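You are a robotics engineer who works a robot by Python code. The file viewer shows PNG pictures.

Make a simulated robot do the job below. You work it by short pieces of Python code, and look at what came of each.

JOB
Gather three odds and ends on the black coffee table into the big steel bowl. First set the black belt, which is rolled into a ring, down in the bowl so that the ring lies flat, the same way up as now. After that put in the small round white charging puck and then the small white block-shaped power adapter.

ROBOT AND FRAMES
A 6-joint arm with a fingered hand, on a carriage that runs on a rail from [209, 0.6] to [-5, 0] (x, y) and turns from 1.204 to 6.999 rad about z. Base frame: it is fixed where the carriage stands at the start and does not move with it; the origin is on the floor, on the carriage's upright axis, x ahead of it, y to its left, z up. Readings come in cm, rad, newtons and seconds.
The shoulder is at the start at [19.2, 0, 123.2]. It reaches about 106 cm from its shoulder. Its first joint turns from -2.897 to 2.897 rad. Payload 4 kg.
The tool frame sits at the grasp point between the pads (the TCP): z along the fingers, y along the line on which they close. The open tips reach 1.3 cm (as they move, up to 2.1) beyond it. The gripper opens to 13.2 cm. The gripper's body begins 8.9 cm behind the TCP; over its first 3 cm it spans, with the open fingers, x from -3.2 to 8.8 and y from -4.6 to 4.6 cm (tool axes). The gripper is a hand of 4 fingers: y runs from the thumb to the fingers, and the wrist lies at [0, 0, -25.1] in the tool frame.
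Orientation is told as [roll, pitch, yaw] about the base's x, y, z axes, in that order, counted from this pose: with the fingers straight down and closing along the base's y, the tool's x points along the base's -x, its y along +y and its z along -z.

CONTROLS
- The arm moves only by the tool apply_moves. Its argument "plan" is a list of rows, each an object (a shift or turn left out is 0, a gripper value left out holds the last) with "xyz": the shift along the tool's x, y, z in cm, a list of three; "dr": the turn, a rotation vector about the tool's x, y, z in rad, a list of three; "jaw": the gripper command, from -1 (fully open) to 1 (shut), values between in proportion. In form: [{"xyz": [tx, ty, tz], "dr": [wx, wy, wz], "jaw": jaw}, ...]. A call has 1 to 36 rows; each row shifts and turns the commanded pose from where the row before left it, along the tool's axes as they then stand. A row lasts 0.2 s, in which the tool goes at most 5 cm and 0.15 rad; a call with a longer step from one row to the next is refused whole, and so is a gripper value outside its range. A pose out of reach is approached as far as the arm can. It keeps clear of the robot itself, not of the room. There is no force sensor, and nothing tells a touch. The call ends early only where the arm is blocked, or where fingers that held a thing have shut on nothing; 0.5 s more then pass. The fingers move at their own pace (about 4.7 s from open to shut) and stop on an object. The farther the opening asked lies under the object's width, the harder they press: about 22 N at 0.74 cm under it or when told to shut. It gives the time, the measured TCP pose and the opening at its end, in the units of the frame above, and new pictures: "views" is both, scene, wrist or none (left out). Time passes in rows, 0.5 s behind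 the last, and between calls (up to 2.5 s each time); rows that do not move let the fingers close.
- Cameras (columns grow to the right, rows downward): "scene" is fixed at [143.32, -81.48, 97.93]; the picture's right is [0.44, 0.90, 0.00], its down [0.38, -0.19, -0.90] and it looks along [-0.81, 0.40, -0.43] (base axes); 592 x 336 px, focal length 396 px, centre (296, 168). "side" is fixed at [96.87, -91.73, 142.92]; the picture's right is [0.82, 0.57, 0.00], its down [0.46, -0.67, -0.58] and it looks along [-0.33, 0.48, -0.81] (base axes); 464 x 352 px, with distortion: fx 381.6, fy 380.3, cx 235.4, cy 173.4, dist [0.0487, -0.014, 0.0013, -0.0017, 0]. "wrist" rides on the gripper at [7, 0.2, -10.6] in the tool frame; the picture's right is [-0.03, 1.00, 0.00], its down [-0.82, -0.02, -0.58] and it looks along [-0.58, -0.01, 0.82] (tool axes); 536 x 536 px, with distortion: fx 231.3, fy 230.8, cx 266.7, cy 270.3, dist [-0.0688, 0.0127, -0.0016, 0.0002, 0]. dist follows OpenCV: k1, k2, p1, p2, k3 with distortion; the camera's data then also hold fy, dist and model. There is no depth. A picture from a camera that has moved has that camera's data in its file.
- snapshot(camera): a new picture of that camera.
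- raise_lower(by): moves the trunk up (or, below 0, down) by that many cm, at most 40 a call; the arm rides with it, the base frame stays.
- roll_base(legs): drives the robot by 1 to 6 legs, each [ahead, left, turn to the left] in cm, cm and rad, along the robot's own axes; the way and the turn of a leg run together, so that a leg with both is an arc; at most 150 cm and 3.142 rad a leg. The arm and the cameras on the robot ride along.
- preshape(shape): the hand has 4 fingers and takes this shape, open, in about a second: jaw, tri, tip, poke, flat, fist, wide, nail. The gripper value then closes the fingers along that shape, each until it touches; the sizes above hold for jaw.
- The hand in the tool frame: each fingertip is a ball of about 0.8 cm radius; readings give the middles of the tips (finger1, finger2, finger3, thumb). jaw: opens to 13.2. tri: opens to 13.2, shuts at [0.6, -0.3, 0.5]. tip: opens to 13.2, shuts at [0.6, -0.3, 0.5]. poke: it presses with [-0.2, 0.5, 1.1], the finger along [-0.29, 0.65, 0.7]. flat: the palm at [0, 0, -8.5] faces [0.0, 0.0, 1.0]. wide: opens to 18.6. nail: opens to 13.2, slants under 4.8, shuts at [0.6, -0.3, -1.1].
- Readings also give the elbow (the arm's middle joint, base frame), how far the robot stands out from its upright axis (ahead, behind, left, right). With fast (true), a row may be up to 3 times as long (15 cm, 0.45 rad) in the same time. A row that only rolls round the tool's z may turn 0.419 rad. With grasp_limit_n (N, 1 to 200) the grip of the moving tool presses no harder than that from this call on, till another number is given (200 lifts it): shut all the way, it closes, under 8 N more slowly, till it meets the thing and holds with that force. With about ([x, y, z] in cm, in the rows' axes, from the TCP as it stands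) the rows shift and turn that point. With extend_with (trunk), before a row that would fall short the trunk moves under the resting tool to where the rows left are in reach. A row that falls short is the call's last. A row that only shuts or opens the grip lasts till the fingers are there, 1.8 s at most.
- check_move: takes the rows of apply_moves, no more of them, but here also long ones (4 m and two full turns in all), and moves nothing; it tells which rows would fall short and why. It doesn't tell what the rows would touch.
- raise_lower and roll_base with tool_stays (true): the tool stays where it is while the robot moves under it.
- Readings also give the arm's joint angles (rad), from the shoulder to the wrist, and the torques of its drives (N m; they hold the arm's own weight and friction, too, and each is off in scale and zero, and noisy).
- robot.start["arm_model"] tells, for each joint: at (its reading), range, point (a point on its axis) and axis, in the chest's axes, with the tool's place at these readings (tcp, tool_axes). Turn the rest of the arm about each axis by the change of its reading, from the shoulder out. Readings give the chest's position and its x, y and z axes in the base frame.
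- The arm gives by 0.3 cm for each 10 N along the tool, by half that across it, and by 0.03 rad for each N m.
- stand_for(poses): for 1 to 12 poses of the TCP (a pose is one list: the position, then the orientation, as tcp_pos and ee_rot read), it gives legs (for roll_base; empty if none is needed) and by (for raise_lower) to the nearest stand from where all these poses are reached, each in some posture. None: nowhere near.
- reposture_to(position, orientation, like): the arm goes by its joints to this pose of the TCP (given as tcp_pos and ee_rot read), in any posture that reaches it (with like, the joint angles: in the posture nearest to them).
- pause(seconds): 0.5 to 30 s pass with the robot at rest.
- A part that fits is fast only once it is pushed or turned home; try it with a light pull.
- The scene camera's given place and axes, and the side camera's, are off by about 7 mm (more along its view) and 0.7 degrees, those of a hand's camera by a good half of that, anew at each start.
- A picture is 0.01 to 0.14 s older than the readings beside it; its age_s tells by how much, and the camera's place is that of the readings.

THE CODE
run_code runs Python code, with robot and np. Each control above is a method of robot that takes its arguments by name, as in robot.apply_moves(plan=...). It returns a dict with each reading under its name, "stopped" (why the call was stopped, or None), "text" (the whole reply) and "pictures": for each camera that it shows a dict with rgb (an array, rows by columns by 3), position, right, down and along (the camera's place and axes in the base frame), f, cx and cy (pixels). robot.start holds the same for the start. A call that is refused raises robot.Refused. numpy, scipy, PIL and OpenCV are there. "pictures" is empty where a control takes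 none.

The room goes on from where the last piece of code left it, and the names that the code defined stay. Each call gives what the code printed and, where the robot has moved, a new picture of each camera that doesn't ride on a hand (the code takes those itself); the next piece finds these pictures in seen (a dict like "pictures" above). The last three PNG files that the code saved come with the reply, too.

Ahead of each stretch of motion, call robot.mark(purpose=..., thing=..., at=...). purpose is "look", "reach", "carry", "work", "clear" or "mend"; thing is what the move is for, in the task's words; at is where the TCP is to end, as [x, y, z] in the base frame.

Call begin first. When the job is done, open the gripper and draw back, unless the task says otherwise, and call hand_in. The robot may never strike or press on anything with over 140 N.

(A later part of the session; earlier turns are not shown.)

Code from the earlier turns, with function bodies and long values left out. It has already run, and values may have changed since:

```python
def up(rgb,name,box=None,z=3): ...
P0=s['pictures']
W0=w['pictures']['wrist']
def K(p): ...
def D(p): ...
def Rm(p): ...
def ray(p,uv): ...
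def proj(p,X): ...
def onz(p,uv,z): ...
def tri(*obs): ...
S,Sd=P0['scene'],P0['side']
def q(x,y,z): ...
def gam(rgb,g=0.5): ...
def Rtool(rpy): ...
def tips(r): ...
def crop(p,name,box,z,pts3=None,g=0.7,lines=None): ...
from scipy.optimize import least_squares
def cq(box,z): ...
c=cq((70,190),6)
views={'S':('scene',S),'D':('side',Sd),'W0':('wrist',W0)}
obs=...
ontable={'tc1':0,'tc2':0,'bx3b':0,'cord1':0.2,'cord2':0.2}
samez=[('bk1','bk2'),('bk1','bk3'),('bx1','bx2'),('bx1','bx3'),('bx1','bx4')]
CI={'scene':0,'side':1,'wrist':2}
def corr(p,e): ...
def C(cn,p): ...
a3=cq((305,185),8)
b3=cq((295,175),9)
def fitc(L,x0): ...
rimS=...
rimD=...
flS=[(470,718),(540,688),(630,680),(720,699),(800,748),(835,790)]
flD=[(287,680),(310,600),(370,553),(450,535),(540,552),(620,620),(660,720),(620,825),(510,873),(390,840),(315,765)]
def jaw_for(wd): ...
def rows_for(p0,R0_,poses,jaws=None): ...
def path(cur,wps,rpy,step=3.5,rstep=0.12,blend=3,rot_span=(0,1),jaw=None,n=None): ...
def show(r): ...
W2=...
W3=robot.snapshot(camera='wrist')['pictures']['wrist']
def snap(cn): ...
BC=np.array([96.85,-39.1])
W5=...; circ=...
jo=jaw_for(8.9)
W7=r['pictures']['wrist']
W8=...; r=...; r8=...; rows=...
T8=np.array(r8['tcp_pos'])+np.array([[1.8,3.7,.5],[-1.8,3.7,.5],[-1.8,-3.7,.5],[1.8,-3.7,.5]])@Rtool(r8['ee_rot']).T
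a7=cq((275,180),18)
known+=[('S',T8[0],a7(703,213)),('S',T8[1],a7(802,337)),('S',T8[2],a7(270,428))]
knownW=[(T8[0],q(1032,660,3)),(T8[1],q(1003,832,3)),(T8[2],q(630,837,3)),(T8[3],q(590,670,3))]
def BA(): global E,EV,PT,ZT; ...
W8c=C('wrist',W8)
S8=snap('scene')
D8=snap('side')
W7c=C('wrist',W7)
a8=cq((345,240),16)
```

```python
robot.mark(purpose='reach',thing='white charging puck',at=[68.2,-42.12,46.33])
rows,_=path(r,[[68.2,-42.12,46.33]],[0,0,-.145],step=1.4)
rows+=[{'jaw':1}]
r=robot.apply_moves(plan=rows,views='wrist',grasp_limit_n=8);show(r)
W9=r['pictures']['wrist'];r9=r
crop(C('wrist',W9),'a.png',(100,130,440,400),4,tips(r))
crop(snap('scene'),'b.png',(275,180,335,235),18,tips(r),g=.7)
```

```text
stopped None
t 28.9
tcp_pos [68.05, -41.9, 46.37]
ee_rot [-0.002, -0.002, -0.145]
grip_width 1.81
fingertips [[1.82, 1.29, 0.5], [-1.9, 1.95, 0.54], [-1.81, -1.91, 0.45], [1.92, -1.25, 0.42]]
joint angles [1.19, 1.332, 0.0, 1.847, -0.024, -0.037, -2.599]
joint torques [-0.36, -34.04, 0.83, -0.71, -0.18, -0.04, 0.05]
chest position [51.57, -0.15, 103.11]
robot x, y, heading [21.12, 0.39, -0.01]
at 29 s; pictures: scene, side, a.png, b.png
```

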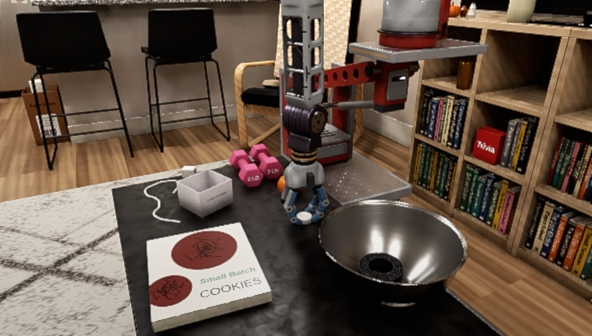

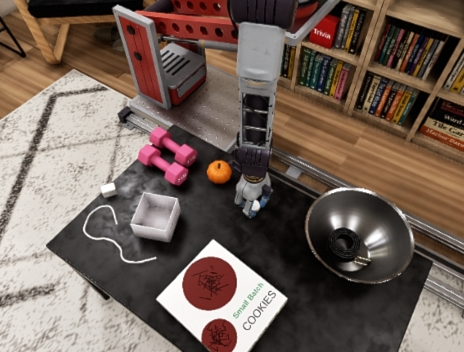

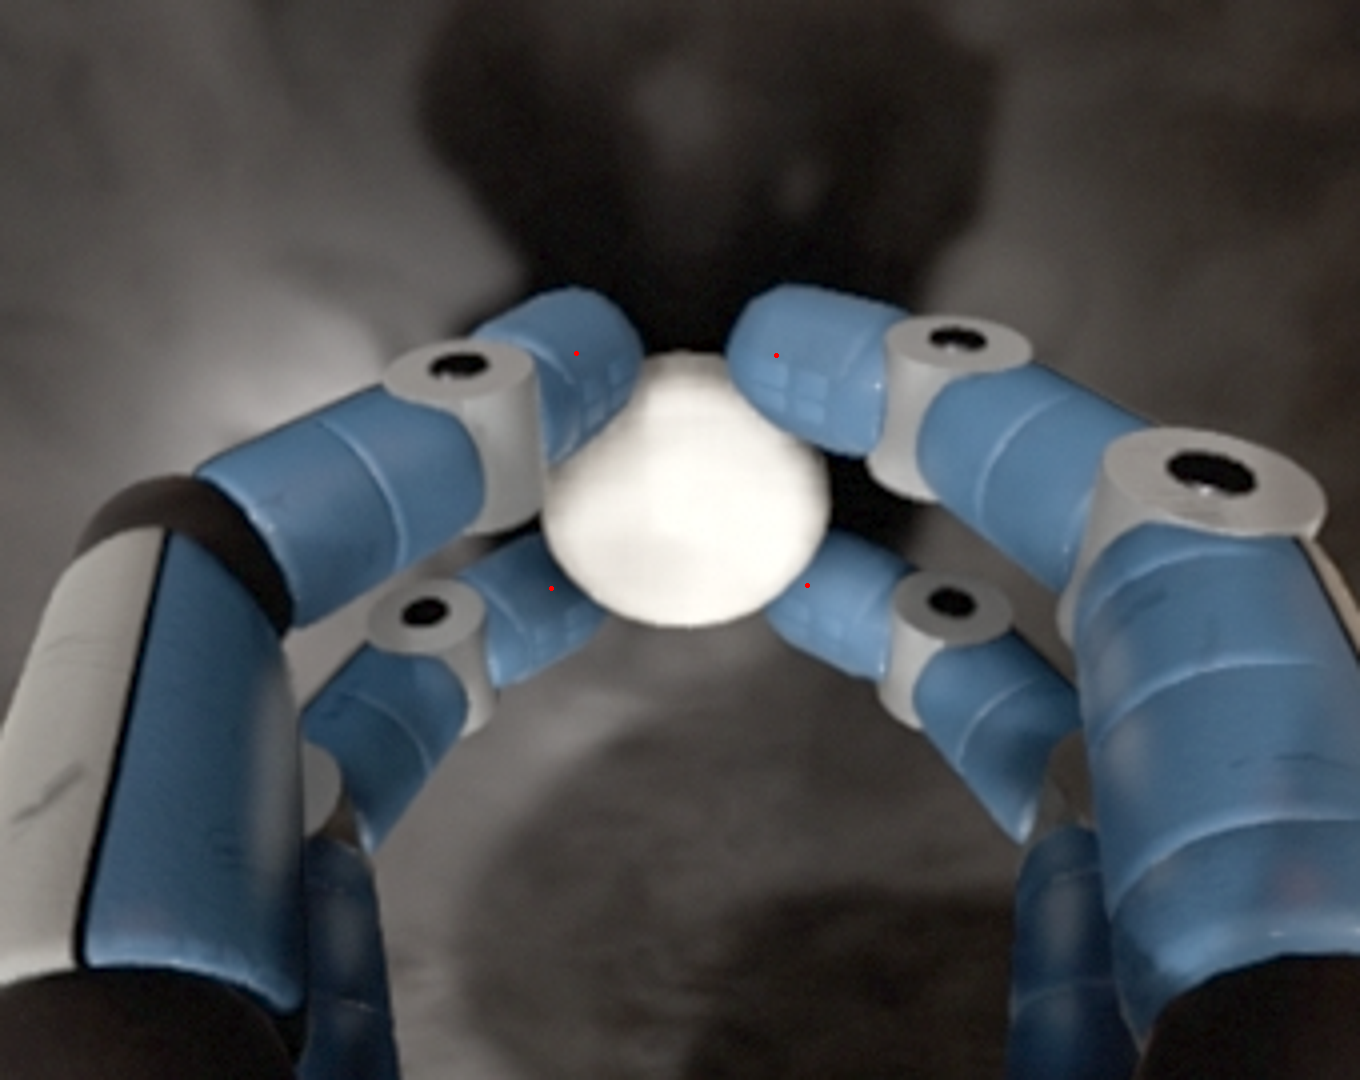

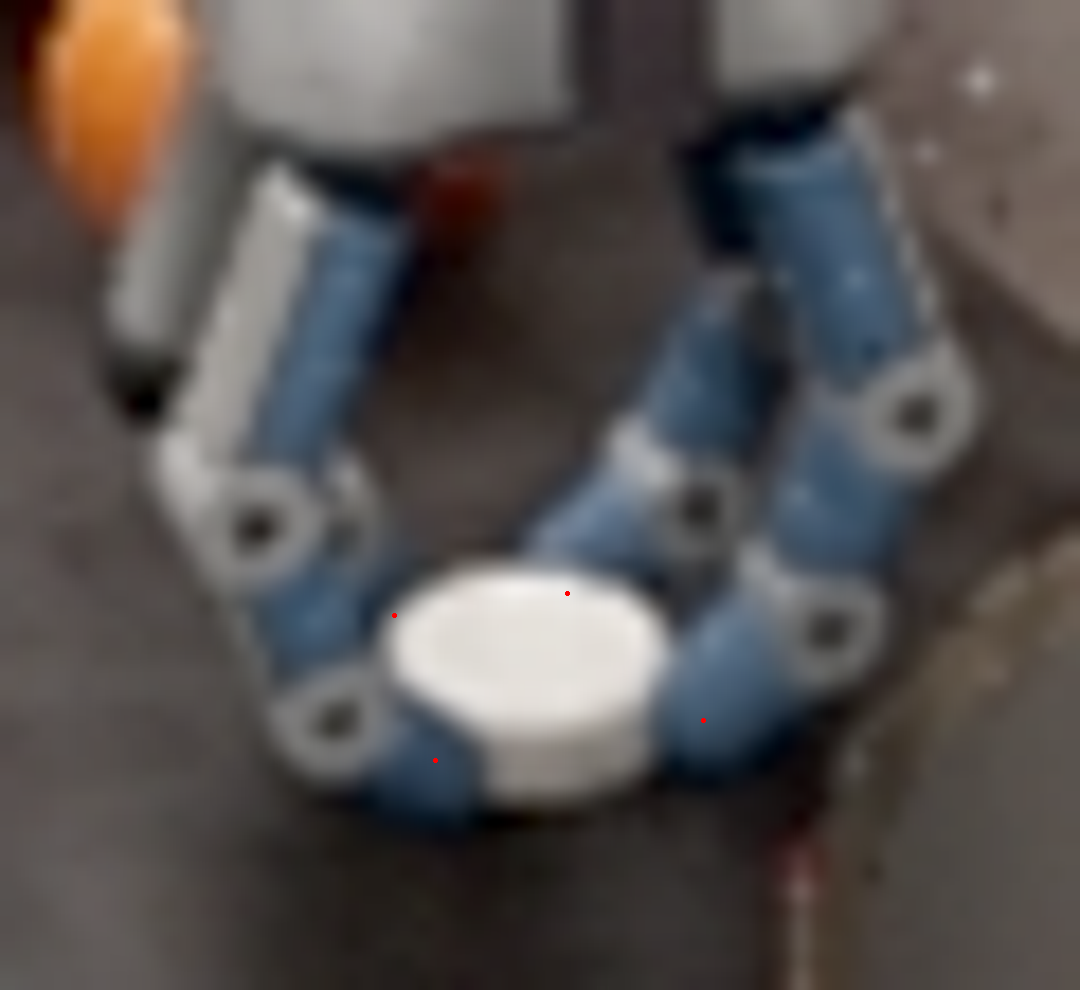

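```python
Sc,Dc,Wc=C('scene',S),C('side',Sd),C('wrist',W0)
W5c=C('wrist',W5)
rim5=[(215,0),(100,172),(28,480),(60,690),(188,912),(525,1135),(790,1186),(1135,1102),(1462,780),(1527,480),(1450,190),(1305,0)]
print(fitc([(Sc,a3(*u)) for u in rimS]+[(Dc,b3(*u)) for u in rimD]+[(W5c,q(*u,3)) for u in rim5],[95,-40,55,13])[0])
print(fitc([(Sc,a3(*u)) for u in flS]+[(Dc,b3(*u)) for u in flD],[95,-40,45,5])[0])
S9=snap('scene');W9c=C('wrist',W9);R9=Rtool(r9['ee_rot']);c9=cq((100,130),4)
for sa,wa in [((335,722),(425,611)),((828,631),(953,602))]:
    print('distal joint side',R9.T@(tri((S9,a7(*sa)),(W9c,c9(*wa)))[0]-r9['tcp_pos']))
for sa in [(256,528),(916,413)]:
    o_,d_=ray(S9,a7(*sa));o_=R9.T@(o_-r9['tcp_pos']);d_=R9.T@d_;print('mid joint',o_+d_*(-2.95-o_[0])/d_[0])
BC=np.array([97.0,-39.5]);RC=np.array([95.35,-39.55]);BK=np.array([[99.47,-41.49],[102.9,-40.5]])
prof=np.array([[0,45.35],[5.3,45.35],[6,45.9],[7,46.95],[8,48.05],[9,49.4],[10,51],[10.7,52.8],[11.2,54.6],[11.9,57.2]])
def segd(P,A,B):
    t=np.clip(((P-A)@(B-A))/((B-A)@(B-A)),0,1);return np.linalg.norm(P-A-t[:,None]*(B-A),axis=1)
def d_bowl(X):
    P=np.c_[np.linalg.norm(X[:,:2]-BC,axis=1),X[:,2]]
    d=np.min([segd(P,prof[i],prof[i+1]) for i in range(len(prof)-1)],0)
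    return d*np.where(P[:,1]>np.interp(P[:,0],*prof.T),1,-1)
def ext(dr,dz): return np.where((dr>0)&(dz>0),np.hypot(dr,dz),np.maximum(dr,dz))
def d_belt(X): return np.minimum(ext(np.linalg.norm(X[:,:2]-RC,axis=1)-4.3,X[:,2]-49.2),ext(segd(X[:,:2],*BK)-.25,X[:,2]-49.4))
def hand_sph(ty):
    o=[]
    for sx in(-1.8,1.8):
        for sy in(-1,1):
            J=np.array([[sx,sy*ty,.5,.85],[sx,sy*(ty+1.45),-.85,1.05],[sx,sy*(3.6+.5*ty),-3.5,1.2],[sx,sy*3,-8.9,1.3]])
            for i in range(3): o+=[J[i]+(J[i+1]-J[i])*t for t in(0,.33,.67)]
    o.append([7,0,-10.6,2.3])
    return np.array(o)
tt=np.linspace(0,2*np.pi,16,endpoint=False)
puckP=np.array([[-.3+2*np.cos(t),2*np.sin(t),z] for t in tt for z in(0,1.35)])
def clear(x,H,Ob):
    R=Rtool([0,x[4],x[3]]);X=x[:3]+H[:,:3]@R.T;Y=x[:3]+Ob@R.T
    return np.array([(d_bowl(X)-H[:,3]).min(),(d_belt(X)-H[:,3]).min(),d_bowl(Y).min(),d_belt(Y).min()])
from scipy.optimize import minimize
H=np.r_[hand_sph(2.5),hand_sph(1.6)]
def best(H,Ob,x0,tilt):
    def con(x):
        R=Rtool([0,x[4],x[3]]);X=x[:3]+H[:,:3]@R.T;Y=x[:3]+Ob@R.T
        return np.r_[d_bowl(X)-H[:,3]-.25,d_belt(X)-H[:,3]-.3,d_bowl(Y)-.05,d_belt(Y)-.3]
    o=minimize(lambda x:x[2],x0,constraints={'type':'ineq','fun':con},bounds=[(85,110),(-50,-28),(45,55),(x0[3]-.6,x0[3]+.6),(-tilt,tilt)],method='SLSQP')
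    return o.x.round(2),clear(o.x,H,Ob).round(2),np.linalg.norm(o.x[:2]-BC).round(2)
for an in(.5,.9,-1.0):
    for tilt in(0.001,.3,.6):
        print(an,tilt,best(H,puckP,np.r_[BC+6.3*np.array([np.cos(an),np.sin(an)]),49.5,an,0],tilt))
```

```text
[ 97.13 -39.44  57.33  13.16]
[ 97.08 -39.5   45.1    5.46]
distal joint side [-1.62650567 -3.45205655 -0.36984438]
distal joint side [-1.58668674  3.87922378 -0.33458639]
mid joint [-2.95       -4.75915909 -4.34343513]
mid joint [-2.95        4.51001116 -4.3887858 ]
0.5 0.001 (array([101.59, -36.12,  50.27,   0.63,  -0.  ]), array([0.25, 0.3 , 0.52, 1.14]), np.float64(5.7))
0.5 0.3 (array([100.62, -35.28,  50.03,   0.68,  -0.3 ]), array([0.25, 0.3 , 0.7 , 0.92]), np.float64(5.56))
0.5 0.6 (array([ 99.96, -34.66,  49.57,   0.82,  -0.6 ]), array([0.25, 0.3 , 0.7 , 1.02]), np.float64(5.67))
0.9 0.001 (array([101.59, -36.12,  50.27,   0.63,  -0.  ]), array([0.25, 0.3 , 0.52, 1.14]), np.float64(5.7))
0.9 0.3 (array([100.62, -35.28,  50.03,   0.68,  -0.3 ]), array([0.25, 0.3 , 0.7 , 0.92]), np.float64(5.56))
0.9 0.6 (array([ 99.96, -34.66,  49.57,   0.82,  -0.6 ]), array([0.25, 0.3 , 0.7 , 1.02]), np.float64(5.67))
-1.0 0.001 (array([ 99.67, -44.88,  50.68,  -1.11,   0.  ]), array([0.25, 0.3 , 0.52, 0.9 ]), np.float64(6.0))
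-1.0 0.3 (array([ 99.84, -45.06,  50.6 ,  -1.1 ,  -0.3 ]), array([0.25, 0.3 , 0.45, 1.53]), np.float64(6.25))
-1.0 0.6 (array([ 99.55, -45.5 ,  50.33,  -1.17,  -0.6 ]), array([0.25, 0.3 , 0.43, 1.62]), np.float64(6.52))
at 29 s; pictures: none, as the robot has not moved
```

```python
robot.mark(purpose='carry',thing='white charging puck',at=[101.5,-36.15,50.25])
p=np.array(r['tcp_pos'])
rows,ps=path(r,[[p[0],p[1],63],[101.3,-36.5,63],[101.3,-36.5,55]],[0,0,.6],blend=7,jaw=1,rot_span=(.25,.88),step=3.2)
ck=robot.check_move(plan=rows+[{'xyz':[0,0,5]}])['text'];print(len(rows),ck)
for pp,R in ps:
    X=pp+H[:,:3]@R.T;rr=np.linalg.norm(X[:,:2]-BC,axis=1)
    print(pp.round(1),(np.hypot(rr-12.6,X[:,2]-57.1)-H[:,3]-.7).min().round(1))
if 'every row is in reach' in ck:
    r=robot.apply_moves(plan=rows,views='wrist');show(r)
    W10=r['pictures']['wrist'];r10=r
    crop(C('wrist',W10),'a.png',(0,0,536,440),3,lines=[circ(BC,5.45,45.2),circ(BC,13.16,57.33),circ(RC,4.3,49.15)])
    crop(snap('scene'),'b.png',(305,150,485,325),6,tips(r),g=.55)
```

```text
19 every row is in reach
fingertips at the last pose, as now bent (base frame): [[99.1, -36.4, 49.6], [101.8, -33.9, 49.5], [103.9, -37.0, 49.5], [100.5, -38.6, 49.6]]
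[ 68.  -41.9  47.4] 12.3
[ 68.  -41.9  49.5] 12.1
[ 68.  -41.9  52.7] 12.1
[ 68.  -41.9  55.9] 12.2
[ 68.5 -41.8  59. ] 12.1
[ 70.1 -41.6  61.6] 11.3
[ 73.  -41.1  62.8] 9.4
[ 76.1 -40.6  63. ] 7.0
[ 79.2 -40.1  63. ] 4.8
[ 82.3 -39.6  63. ] 3.9
[ 85.4 -39.1  63. ] 3.9
[ 88.6 -38.6  63. ] 4.0
[ 91.7 -38.1  63. ] 5.2
[ 94.8 -37.6  63. ] 6.8
[ 97.9 -37.1  62.6] 6.9
[100.6 -36.6  61.1] 5.1
[101.3 -36.5  58.2] 3.1
[101.3 -36.5  56.1] 2.6
[101.3 -36.5  55. ] 2.4
stopped stopped in row 4: the held thing left the tool; the commanded pose is now the measured one
t 30.1
tcp_pos [68.08, -41.91, 55.51]
ee_rot [-0.002, 0.0, -0.143]
grip_width 0.26
fingertips [[1.73, 0.73, 0.49], [-1.82, 1.14, 0.47], [-1.86, -1.05, 0.49], [1.76, -0.95, 0.52]]
joint angles [1.187, 1.115, 0.0, 2.0, -0.033, 0.023, -2.587]
joint torques [-0.42, -34.23, 0.81, -1.87, -0.06, 0.13, 0.0]
chest position [51.58, -0.15, 103.11]
robot x, y, heading [21.12, 0.39, -0.01]
at 30 s; pictures: scene, side, a.png, b.png
```

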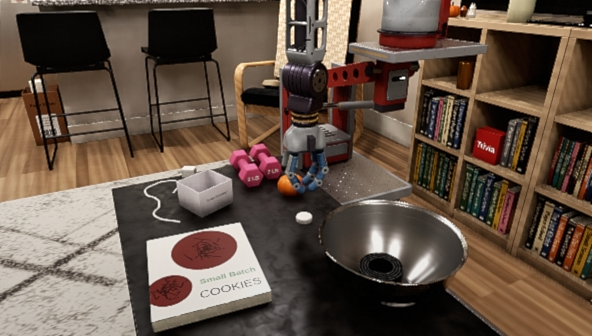

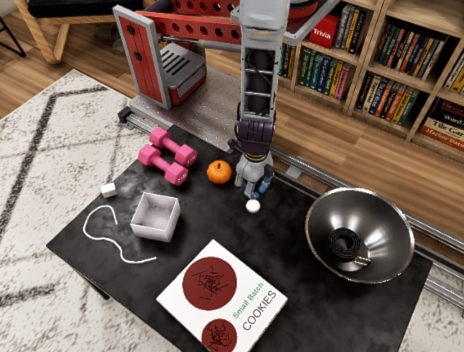

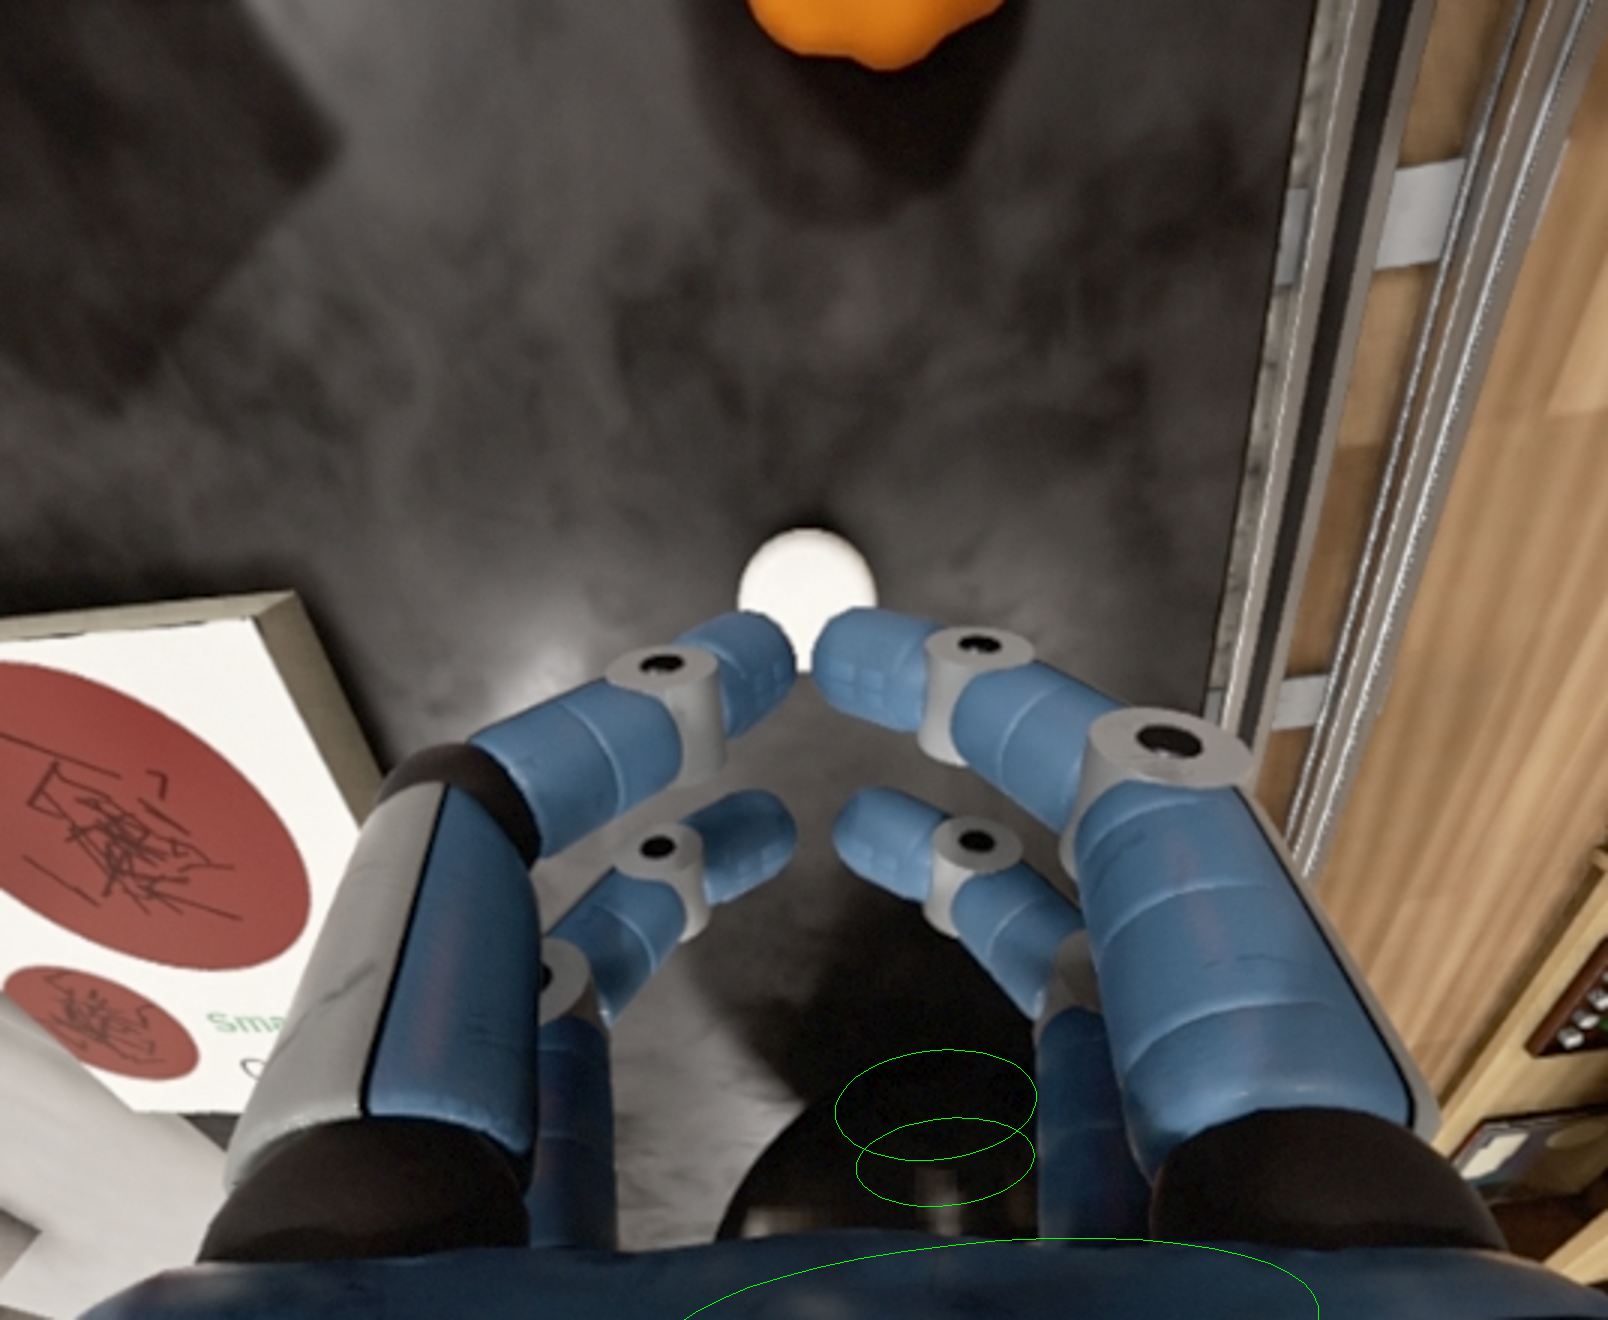

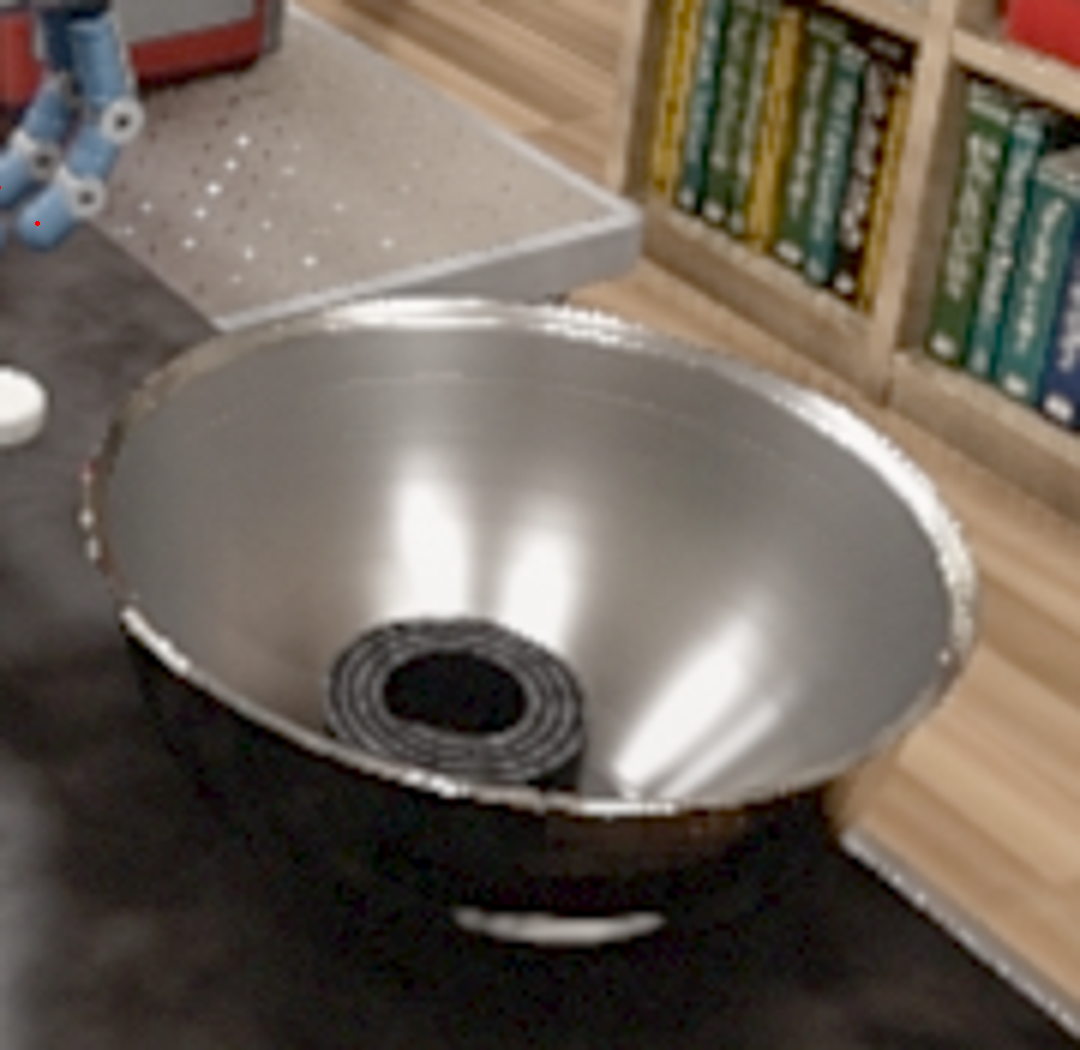

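```python
robot.mark(purpose='mend',thing='white charging puck',at=[68.9,-41.8,46.2])
r=robot.preshape(shape='tri');show(r)
W11=robot.snapshot(camera='wrist')['pictures']['wrist'];r11=r
crop(C('wrist',W11),'c.png',(0,100,536,400),3,tips(r))
rows,_=path(r,[[68.9,-41.8,49.5]],[0,0,-.145],jaw=jaw_for(5.4),n=10)
rows+=[{'jaw':jaw_for(5.4)}]
r=robot.apply_moves(plan=rows,views='wrist');show(r)
W12=r['pictures']['wrist'];r12=r
crop(C('wrist',W12),'a.png',(0,100,536,400),3,tips(r))
S12=snap('scene')
crop(S12,'b.png',(270,170,340,235),15,tips(r),g=.7)
```

```text
stopped None
t 30.9
tcp_pos [68.09, -41.9, 55.49]
ee_rot [-0.001, 0.001, -0.144]
grip_width 12.25
fingertips [[1.73, 7.12, 0.69], [-1.8, 7.04, 0.53], [-1.78, -6.97, 0.7], [1.87, -6.97, 0.71]]
joint angles [1.187, 1.117, 0.0, 1.998, -0.024, 0.026, -2.595]
joint torques [-0.33, -34.65, 0.95, -1.54, -0.05, 0.07, 0.0]
chest position [51.58, -0.15, 103.11]
robot x, y, heading [21.12, 0.39, -0.01]
stopped None
t 34.1
tcp_pos [68.79, -41.69, 49.47]
ee_rot [-0.001, 0.001, -0.144]
grip_width 5.45
fingertips [[1.81, 3.53, 0.5], [-1.81, 3.53, 0.48], [-1.75, -3.47, 0.47], [1.81, -3.46, 0.4]]
joint angles [1.171, 1.26, 0.0, 1.897, -0.019, -0.016, -2.583]
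joint torques [-0.4, -35.97, 0.77, -0.74, 0.08, -0.06, -0.05]
chest position [51.58, -0.15, 103.11]
robot x, y, heading [21.12, 0.39, -0.01]
at 34 s; pictures: scene, side, c.png, a.png, b.png
```

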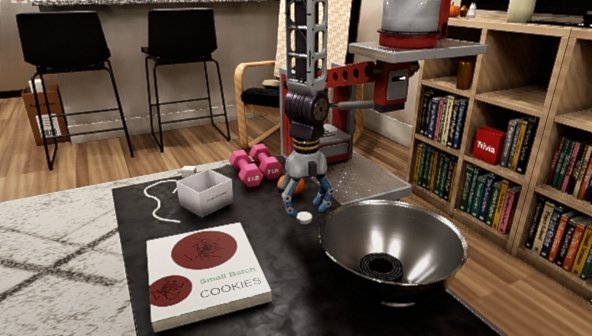

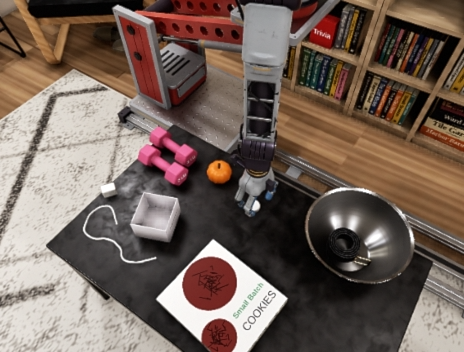

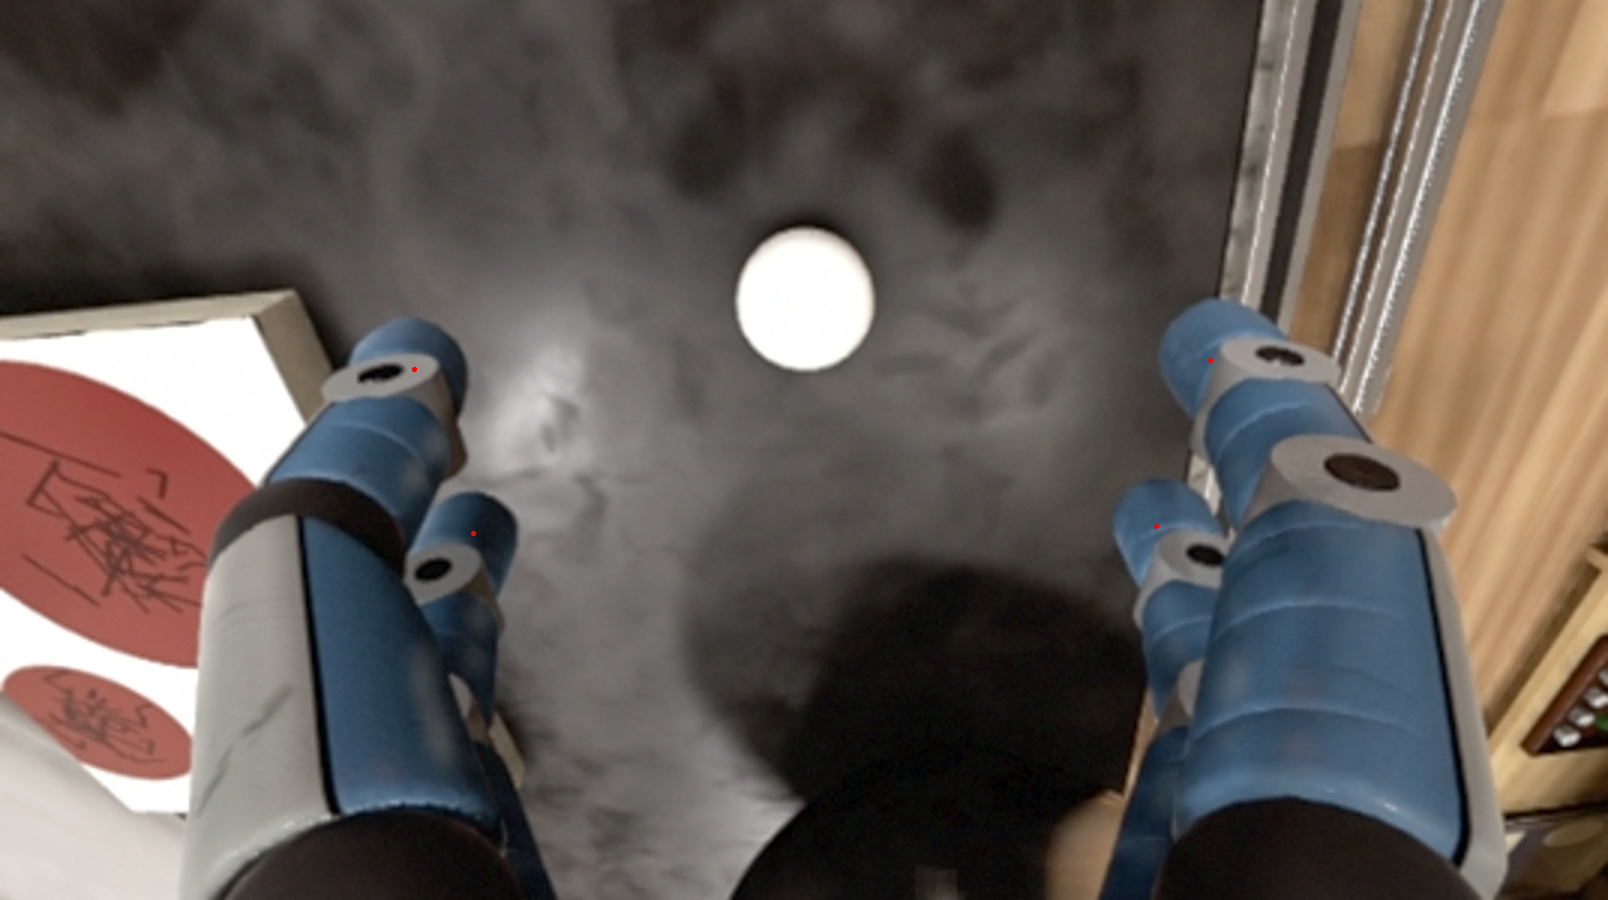

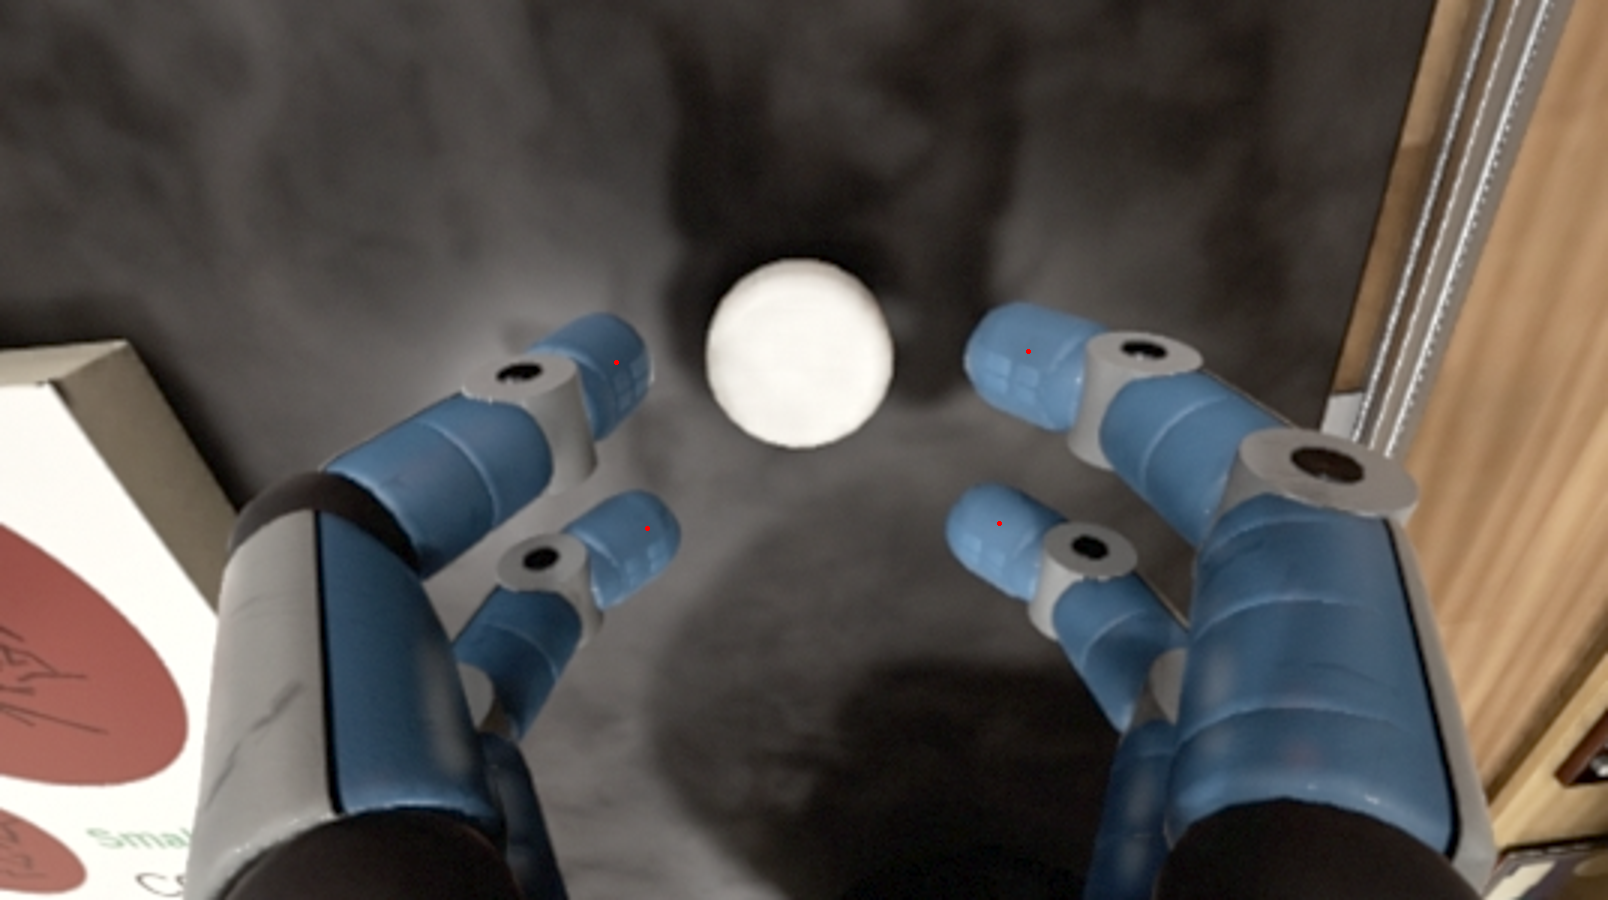

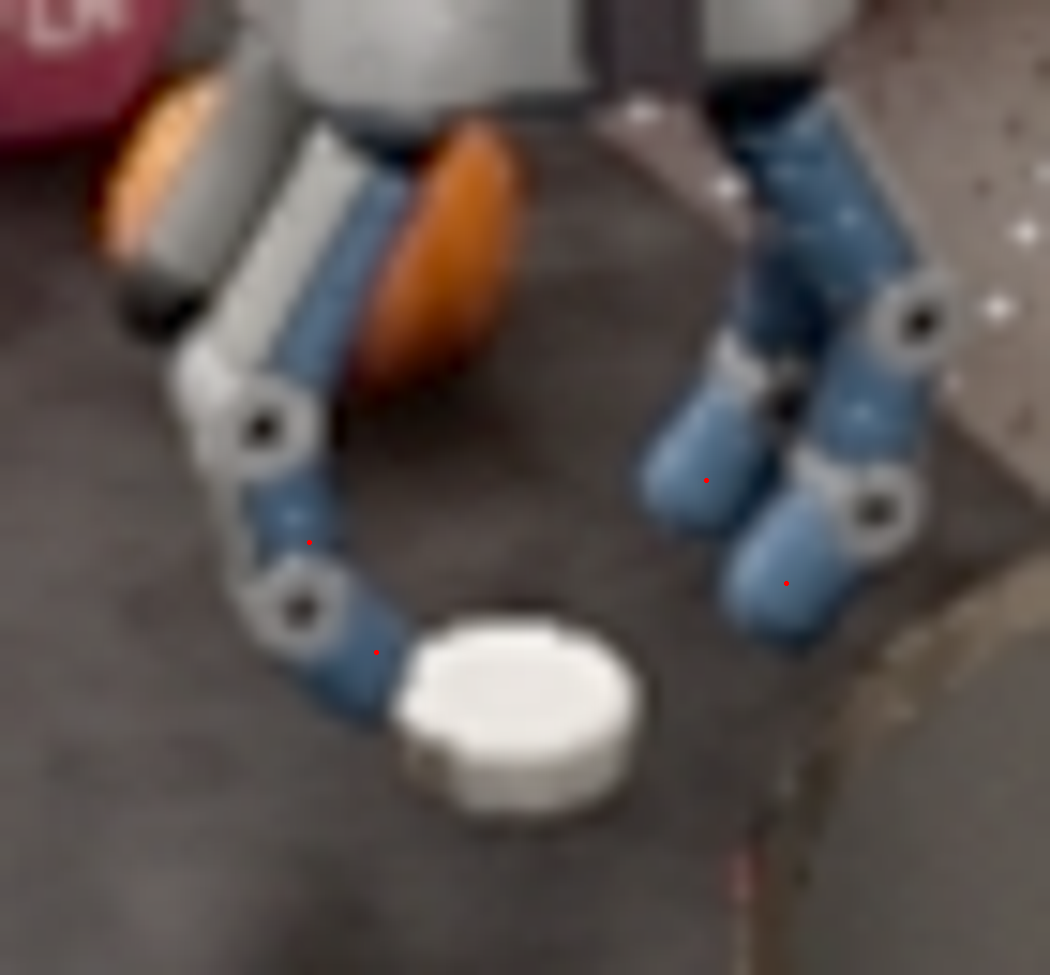

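```python
from scipy.ndimage import map_coordinates
def outline(p,c,rg,angs):
    g=(p['rgb'].astype(float)/255).mean(2)**1.6;o=[]
    for t in angs:
        rr=np.arange(rg*.7,rg*1.3,.05);d=np.array([np.cos(t),np.sin(t)])
        v=map_coordinates(g,[c[1]+rr*d[1],c[0]+rr*d[0]],order=3)
        i=np.argmin(np.gradient(v));o.append(np.array(c)+rr[i]*d)
    return np.array(o)
A=np.linspace(0,2*np.pi,36,endpoint=False)
data=[(C('wrist',W8),outline(W8,q(815,653,3),26.5,A),0),(C('wrist',W2),outline(W2,q(647,542,3),11.3,A),0),
(C('wrist',W11),outline(W11,q(805,599,3),23.3,A),1),(C('wrist',W12),outline(W12,q(799,653,3),31,A),1),
(C('wrist',W9),outline(W9,c9(686,490),35,np.radians([0,10,20,30,45,60,75,90,105,120,135,150,160,170,262,270,278])),2)]
def sd_ray(p,uv,cen,R,h,e):
    out=[]
    for u in uv:
        o,d=ray(p,u);t0=(cen-o)@d;X=o+d*(t0+np.linspace(-3,3,121))[:,None]-cen
        dr=np.linalg.norm(X[:,:2],axis=1)-(R-e);dz=abs(X[:,2])-(h/2-e)
        out.append((ext(dr,dz)-e).min()/t0*p['f'])
    return np.array(out)
for h,e in[(1.0,.3),(1.2,.3),(1.4,.3),(1.6,.3),(1.4,.5)]:
    def f(x): return np.concatenate([sd_ray(p,uv,np.r_[x[2+2*k:4+2*k],x[0]],x[1],h,e) for p,uv,k in data])
    o=least_squares(f,[45.6,2,68.2,-42.1,68.2,-42,68.2,-42],loss='soft_l1',f_scale=.5)
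    print(h,e,o.x.round(2),'bottom',round(o.x[0]-h/2,2),'rms',np.sqrt(np.mean(o.fun**2)).round(3))
for cn,cc,rg in[('scene',q(910,654,3),7.6),('side',q(759,620,3),7.3)]:
    p=C(cn,P0[cn]);uv=outline(p,cc,rg,A)
    o=least_squares(lambda x:sd_ray(p,uv,np.r_[x[:2],45.6],x[2],x[3],.3),[68,-42,2,1.4],loss='soft_l1',f_scale=.3);print(cn,o.x.round(2))
```

```text
1.0 0.3 [ 46.67   1.89  68.02 -42.14  67.94 -41.94  67.86 -41.8 ] bottom 46.17 rms 0.71
1.2 0.3 [ 46.56   1.87  68.04 -42.14  67.97 -41.95  67.9  -41.81] bottom 45.96 rms 0.719
1.4 0.3 [ 46.47   1.86  68.07 -42.14  67.98 -41.96  67.91 -41.8 ] bottom 45.77 rms 0.795
1.6 0.3 [ 46.38   1.85  68.09 -42.15  68.   -41.96  67.92 -41.8 ] bottom 45.58 rms 0.88
1.4 0.5 [ 46.6    1.89  68.04 -42.14  67.96 -41.95  67.88 -41.8 ] bottom 45.9 rms 0.728
scene [ 67.96 -42.06   1.91   1.48]
side [ 6.823e+01 -4.179e+01  2.550e+00  2.000e-02]
at 34 s; pictures: none, as the robot has not moved
```

```python
def outline(p,c,rg,angs):
    g=((p['rgb'].astype(float)/255)**2.2).mean(2);o=[]
    for t in angs:
        rr=np.arange(rg-6,rg+7,.05);d=np.array([np.cos(t),np.sin(t)])
        v=map_coordinates(g,[c[1]+rr*d[1],c[0]+rr*d[0]],order=1)
        i=np.argmin(np.gradient(v**.3)[40:-40])+40
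        hi=v[max(0,i-40)];lo=v[i+39];th=(hi+lo)/2
        j=i-40+np.where(v[i-40:i+40]>=th)[0][-1]
        o.append(np.array(c)+rr[j]*d)
    return np.array(o)
data=[(C('wrist',W8),outline(W8,q(815,653,3),26.5,A),0),(C('wrist',W2),outline(W2,q(647,542,3),11.3,A),0),
(C('wrist',W11),outline(W11,q(805,599,3),23.3,A),1),(C('wrist',W12),outline(W12,q(799,653,3),31,A),1),
(C('wrist',W9),outline(W9,c9(686,490),35,np.radians([0,10,20,30,45,60,75,90,105,120,135,150,160,262,270,278])),2)]
for p,uv,k in data: print(p['position'].round(2),uv.min(0).round(2),uv.max(0).round(2),np.ptp(uv,axis=0).round(2))
for h,e in[(1.2,.2),(1.4,.2),(1.4,.4),(1.6,.4)]:
    def f(x): return np.concatenate([sd_ray(p,uv,np.r_[x[2+2*i:4+2*i],x[0]],x[1],h,e)+x[12] for i,(p,uv,k) in enumerate(data)])
    o=least_squares(f,[45.6,2]+[68.2,-42]*5+[0],loss='soft_l1',f_scale=.3)
    print(h,e,o.x.round(2),'bottom',round(o.x[0]-h/2,2),'rms',np.sqrt(np.mean(o.fun**2)).round(3))
print('book foot',tri(*[(C('wrist',p),q(*u,3)) for p,u in[(W2,(405,538)),(W3,(189,662)),(W8,(234,634)),(W11,(294,590)),(W12,(126,640))]]))
print('book top',tri(*[(C('wrist',p),q(*u,3)) for p,u in[(W2,(390,548)),(W3,(153,688)),(W8,(182,670)),(W11,(252,616)),(W12,(50,681))]]))
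crop(W9,'a.png',(222,195,322,300),11,g=2)
crop(W12,'b.png',(222,175,312,260),11,g=2)
```

```text
[ 61.42 -41.42  62.64] [245.78 190.48] [297.18 243.18] [51.4 52.7]
[ 59.05 -31.35  90.86] [204.73 170.08] [225.67 191.81] [20.94 21.72]
[ 61.56 -40.96  66.08] [245.35 176.33] [290.05 222.38] [44.7  46.05]
[ 62.41 -41.02  60.07] [235.4  186.48] [296.6  248.13] [61.2  61.65]
[ 61.63 -40.95  57.04] [237.11 217.52] [306.53 285.68] [69.42 68.15]
1.2 0.2 [ 45.83   1.97  68.32 -42.15  68.25 -42.45  68.15 -41.94  68.26 -42.02
  68.35 -41.85   0.22] bottom 45.23 rms 0.187
1.4 0.2 [ 45.32   2.04  68.52 -42.17  68.35 -42.57  68.31 -41.97  68.46 -42.06
  68.64 -41.89   0.6 ] bottom 44.62 rms 0.206
1.4 0.4 [ 45.96   1.96  68.27 -42.15  68.23 -42.42  68.12 -41.94  68.22 -42.02
  68.27 -41.84   0.13] bottom 45.26 rms 0.201
1.6 0.4 [ 45.51   2.02  68.44 -42.17  68.31 -42.53  68.25 -41.96  68.38 -42.05
  68.52 -41.87   0.45] bottom 44.71 rms 0.184
book foot (array([ 65.29, -58.11,  44.65]), [[0.8, 0.6], [0.1, -0.3], [-0.8, -0.3], [-1.3, 0.6], [-0.0, -1.3]])
book top (array([ 65.38, -58.03,  46.92]), [[0.9, 0.6], [-0.3, -0.7], [-1.2, -0.5], [-1.1, 0.9], [0.5, -1.1]])
at 34 s; pictures: a.png, b.png
```

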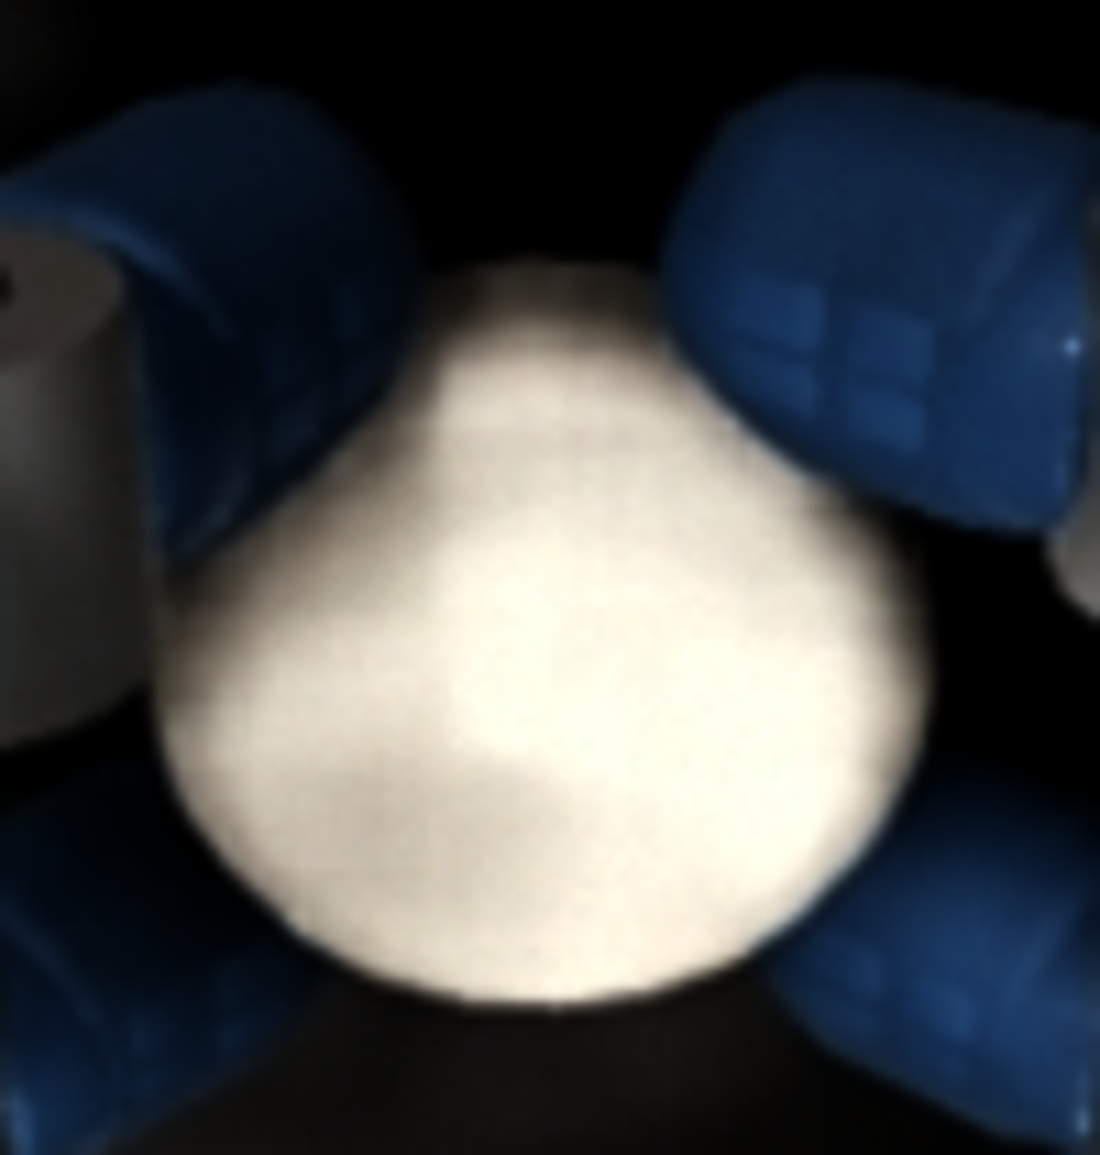

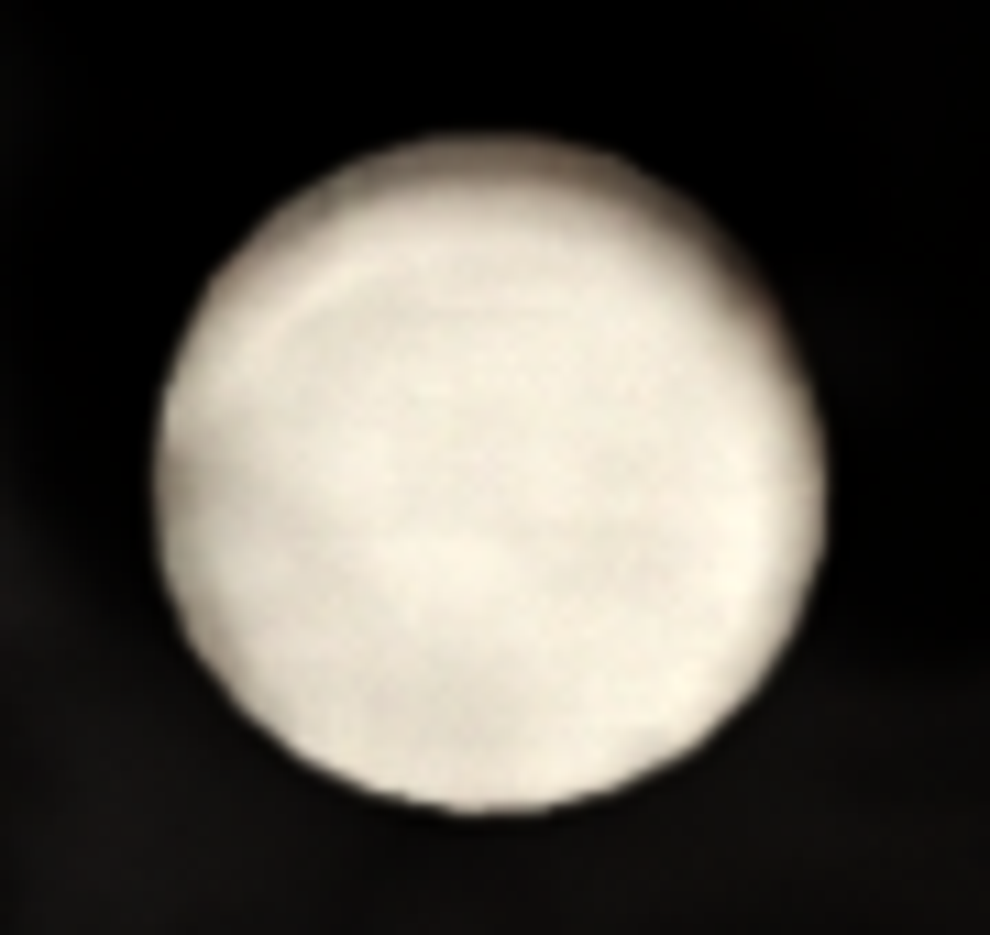

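```python
robot.mark(purpose='mend',thing='white charging puck',at=[70.0,-42.25,45.9])
rows,_=path(r,[[70.0,-42.25,47.6],[70.0,-42.25,45.9]],[0,0,-.144],step=.9,blend=1,jaw=jaw_for(5.0))
r=robot.apply_moves(plan=rows,views='wrist');show(r)
W13=r['pictures']['wrist'];r13=r
crop(C('wrist',W13),'a.png',(100,130,440,400),4,tips(r))
S13=snap('scene')
crop(S13,'b.png',(270,180,340,245),15,tips(r),g=.6)
```

```text
stopped None
t 35.6
tcp_pos [70.25, -42.35, 46.47]
ee_rot [0.002, 0.001, -0.143]
grip_width 4.98
fingertips [[1.76, 3.3, 0.49], [-1.78, 3.27, 0.41], [-1.8, -3.16, 0.46], [1.82, -3.32, 0.66]]
joint angles [1.148, 1.335, 0.0, 1.808, -0.03, 0.002, -2.55]
joint torques [-1.78, -27.4, 0.69, -1.96, -0.08, -0.62, 0.02]
chest position [51.55, -0.12, 103.13]
robot x, y, heading [21.12, 0.39, -0.01]
at 36 s; pictures: scene, side, a.png, b.png
```

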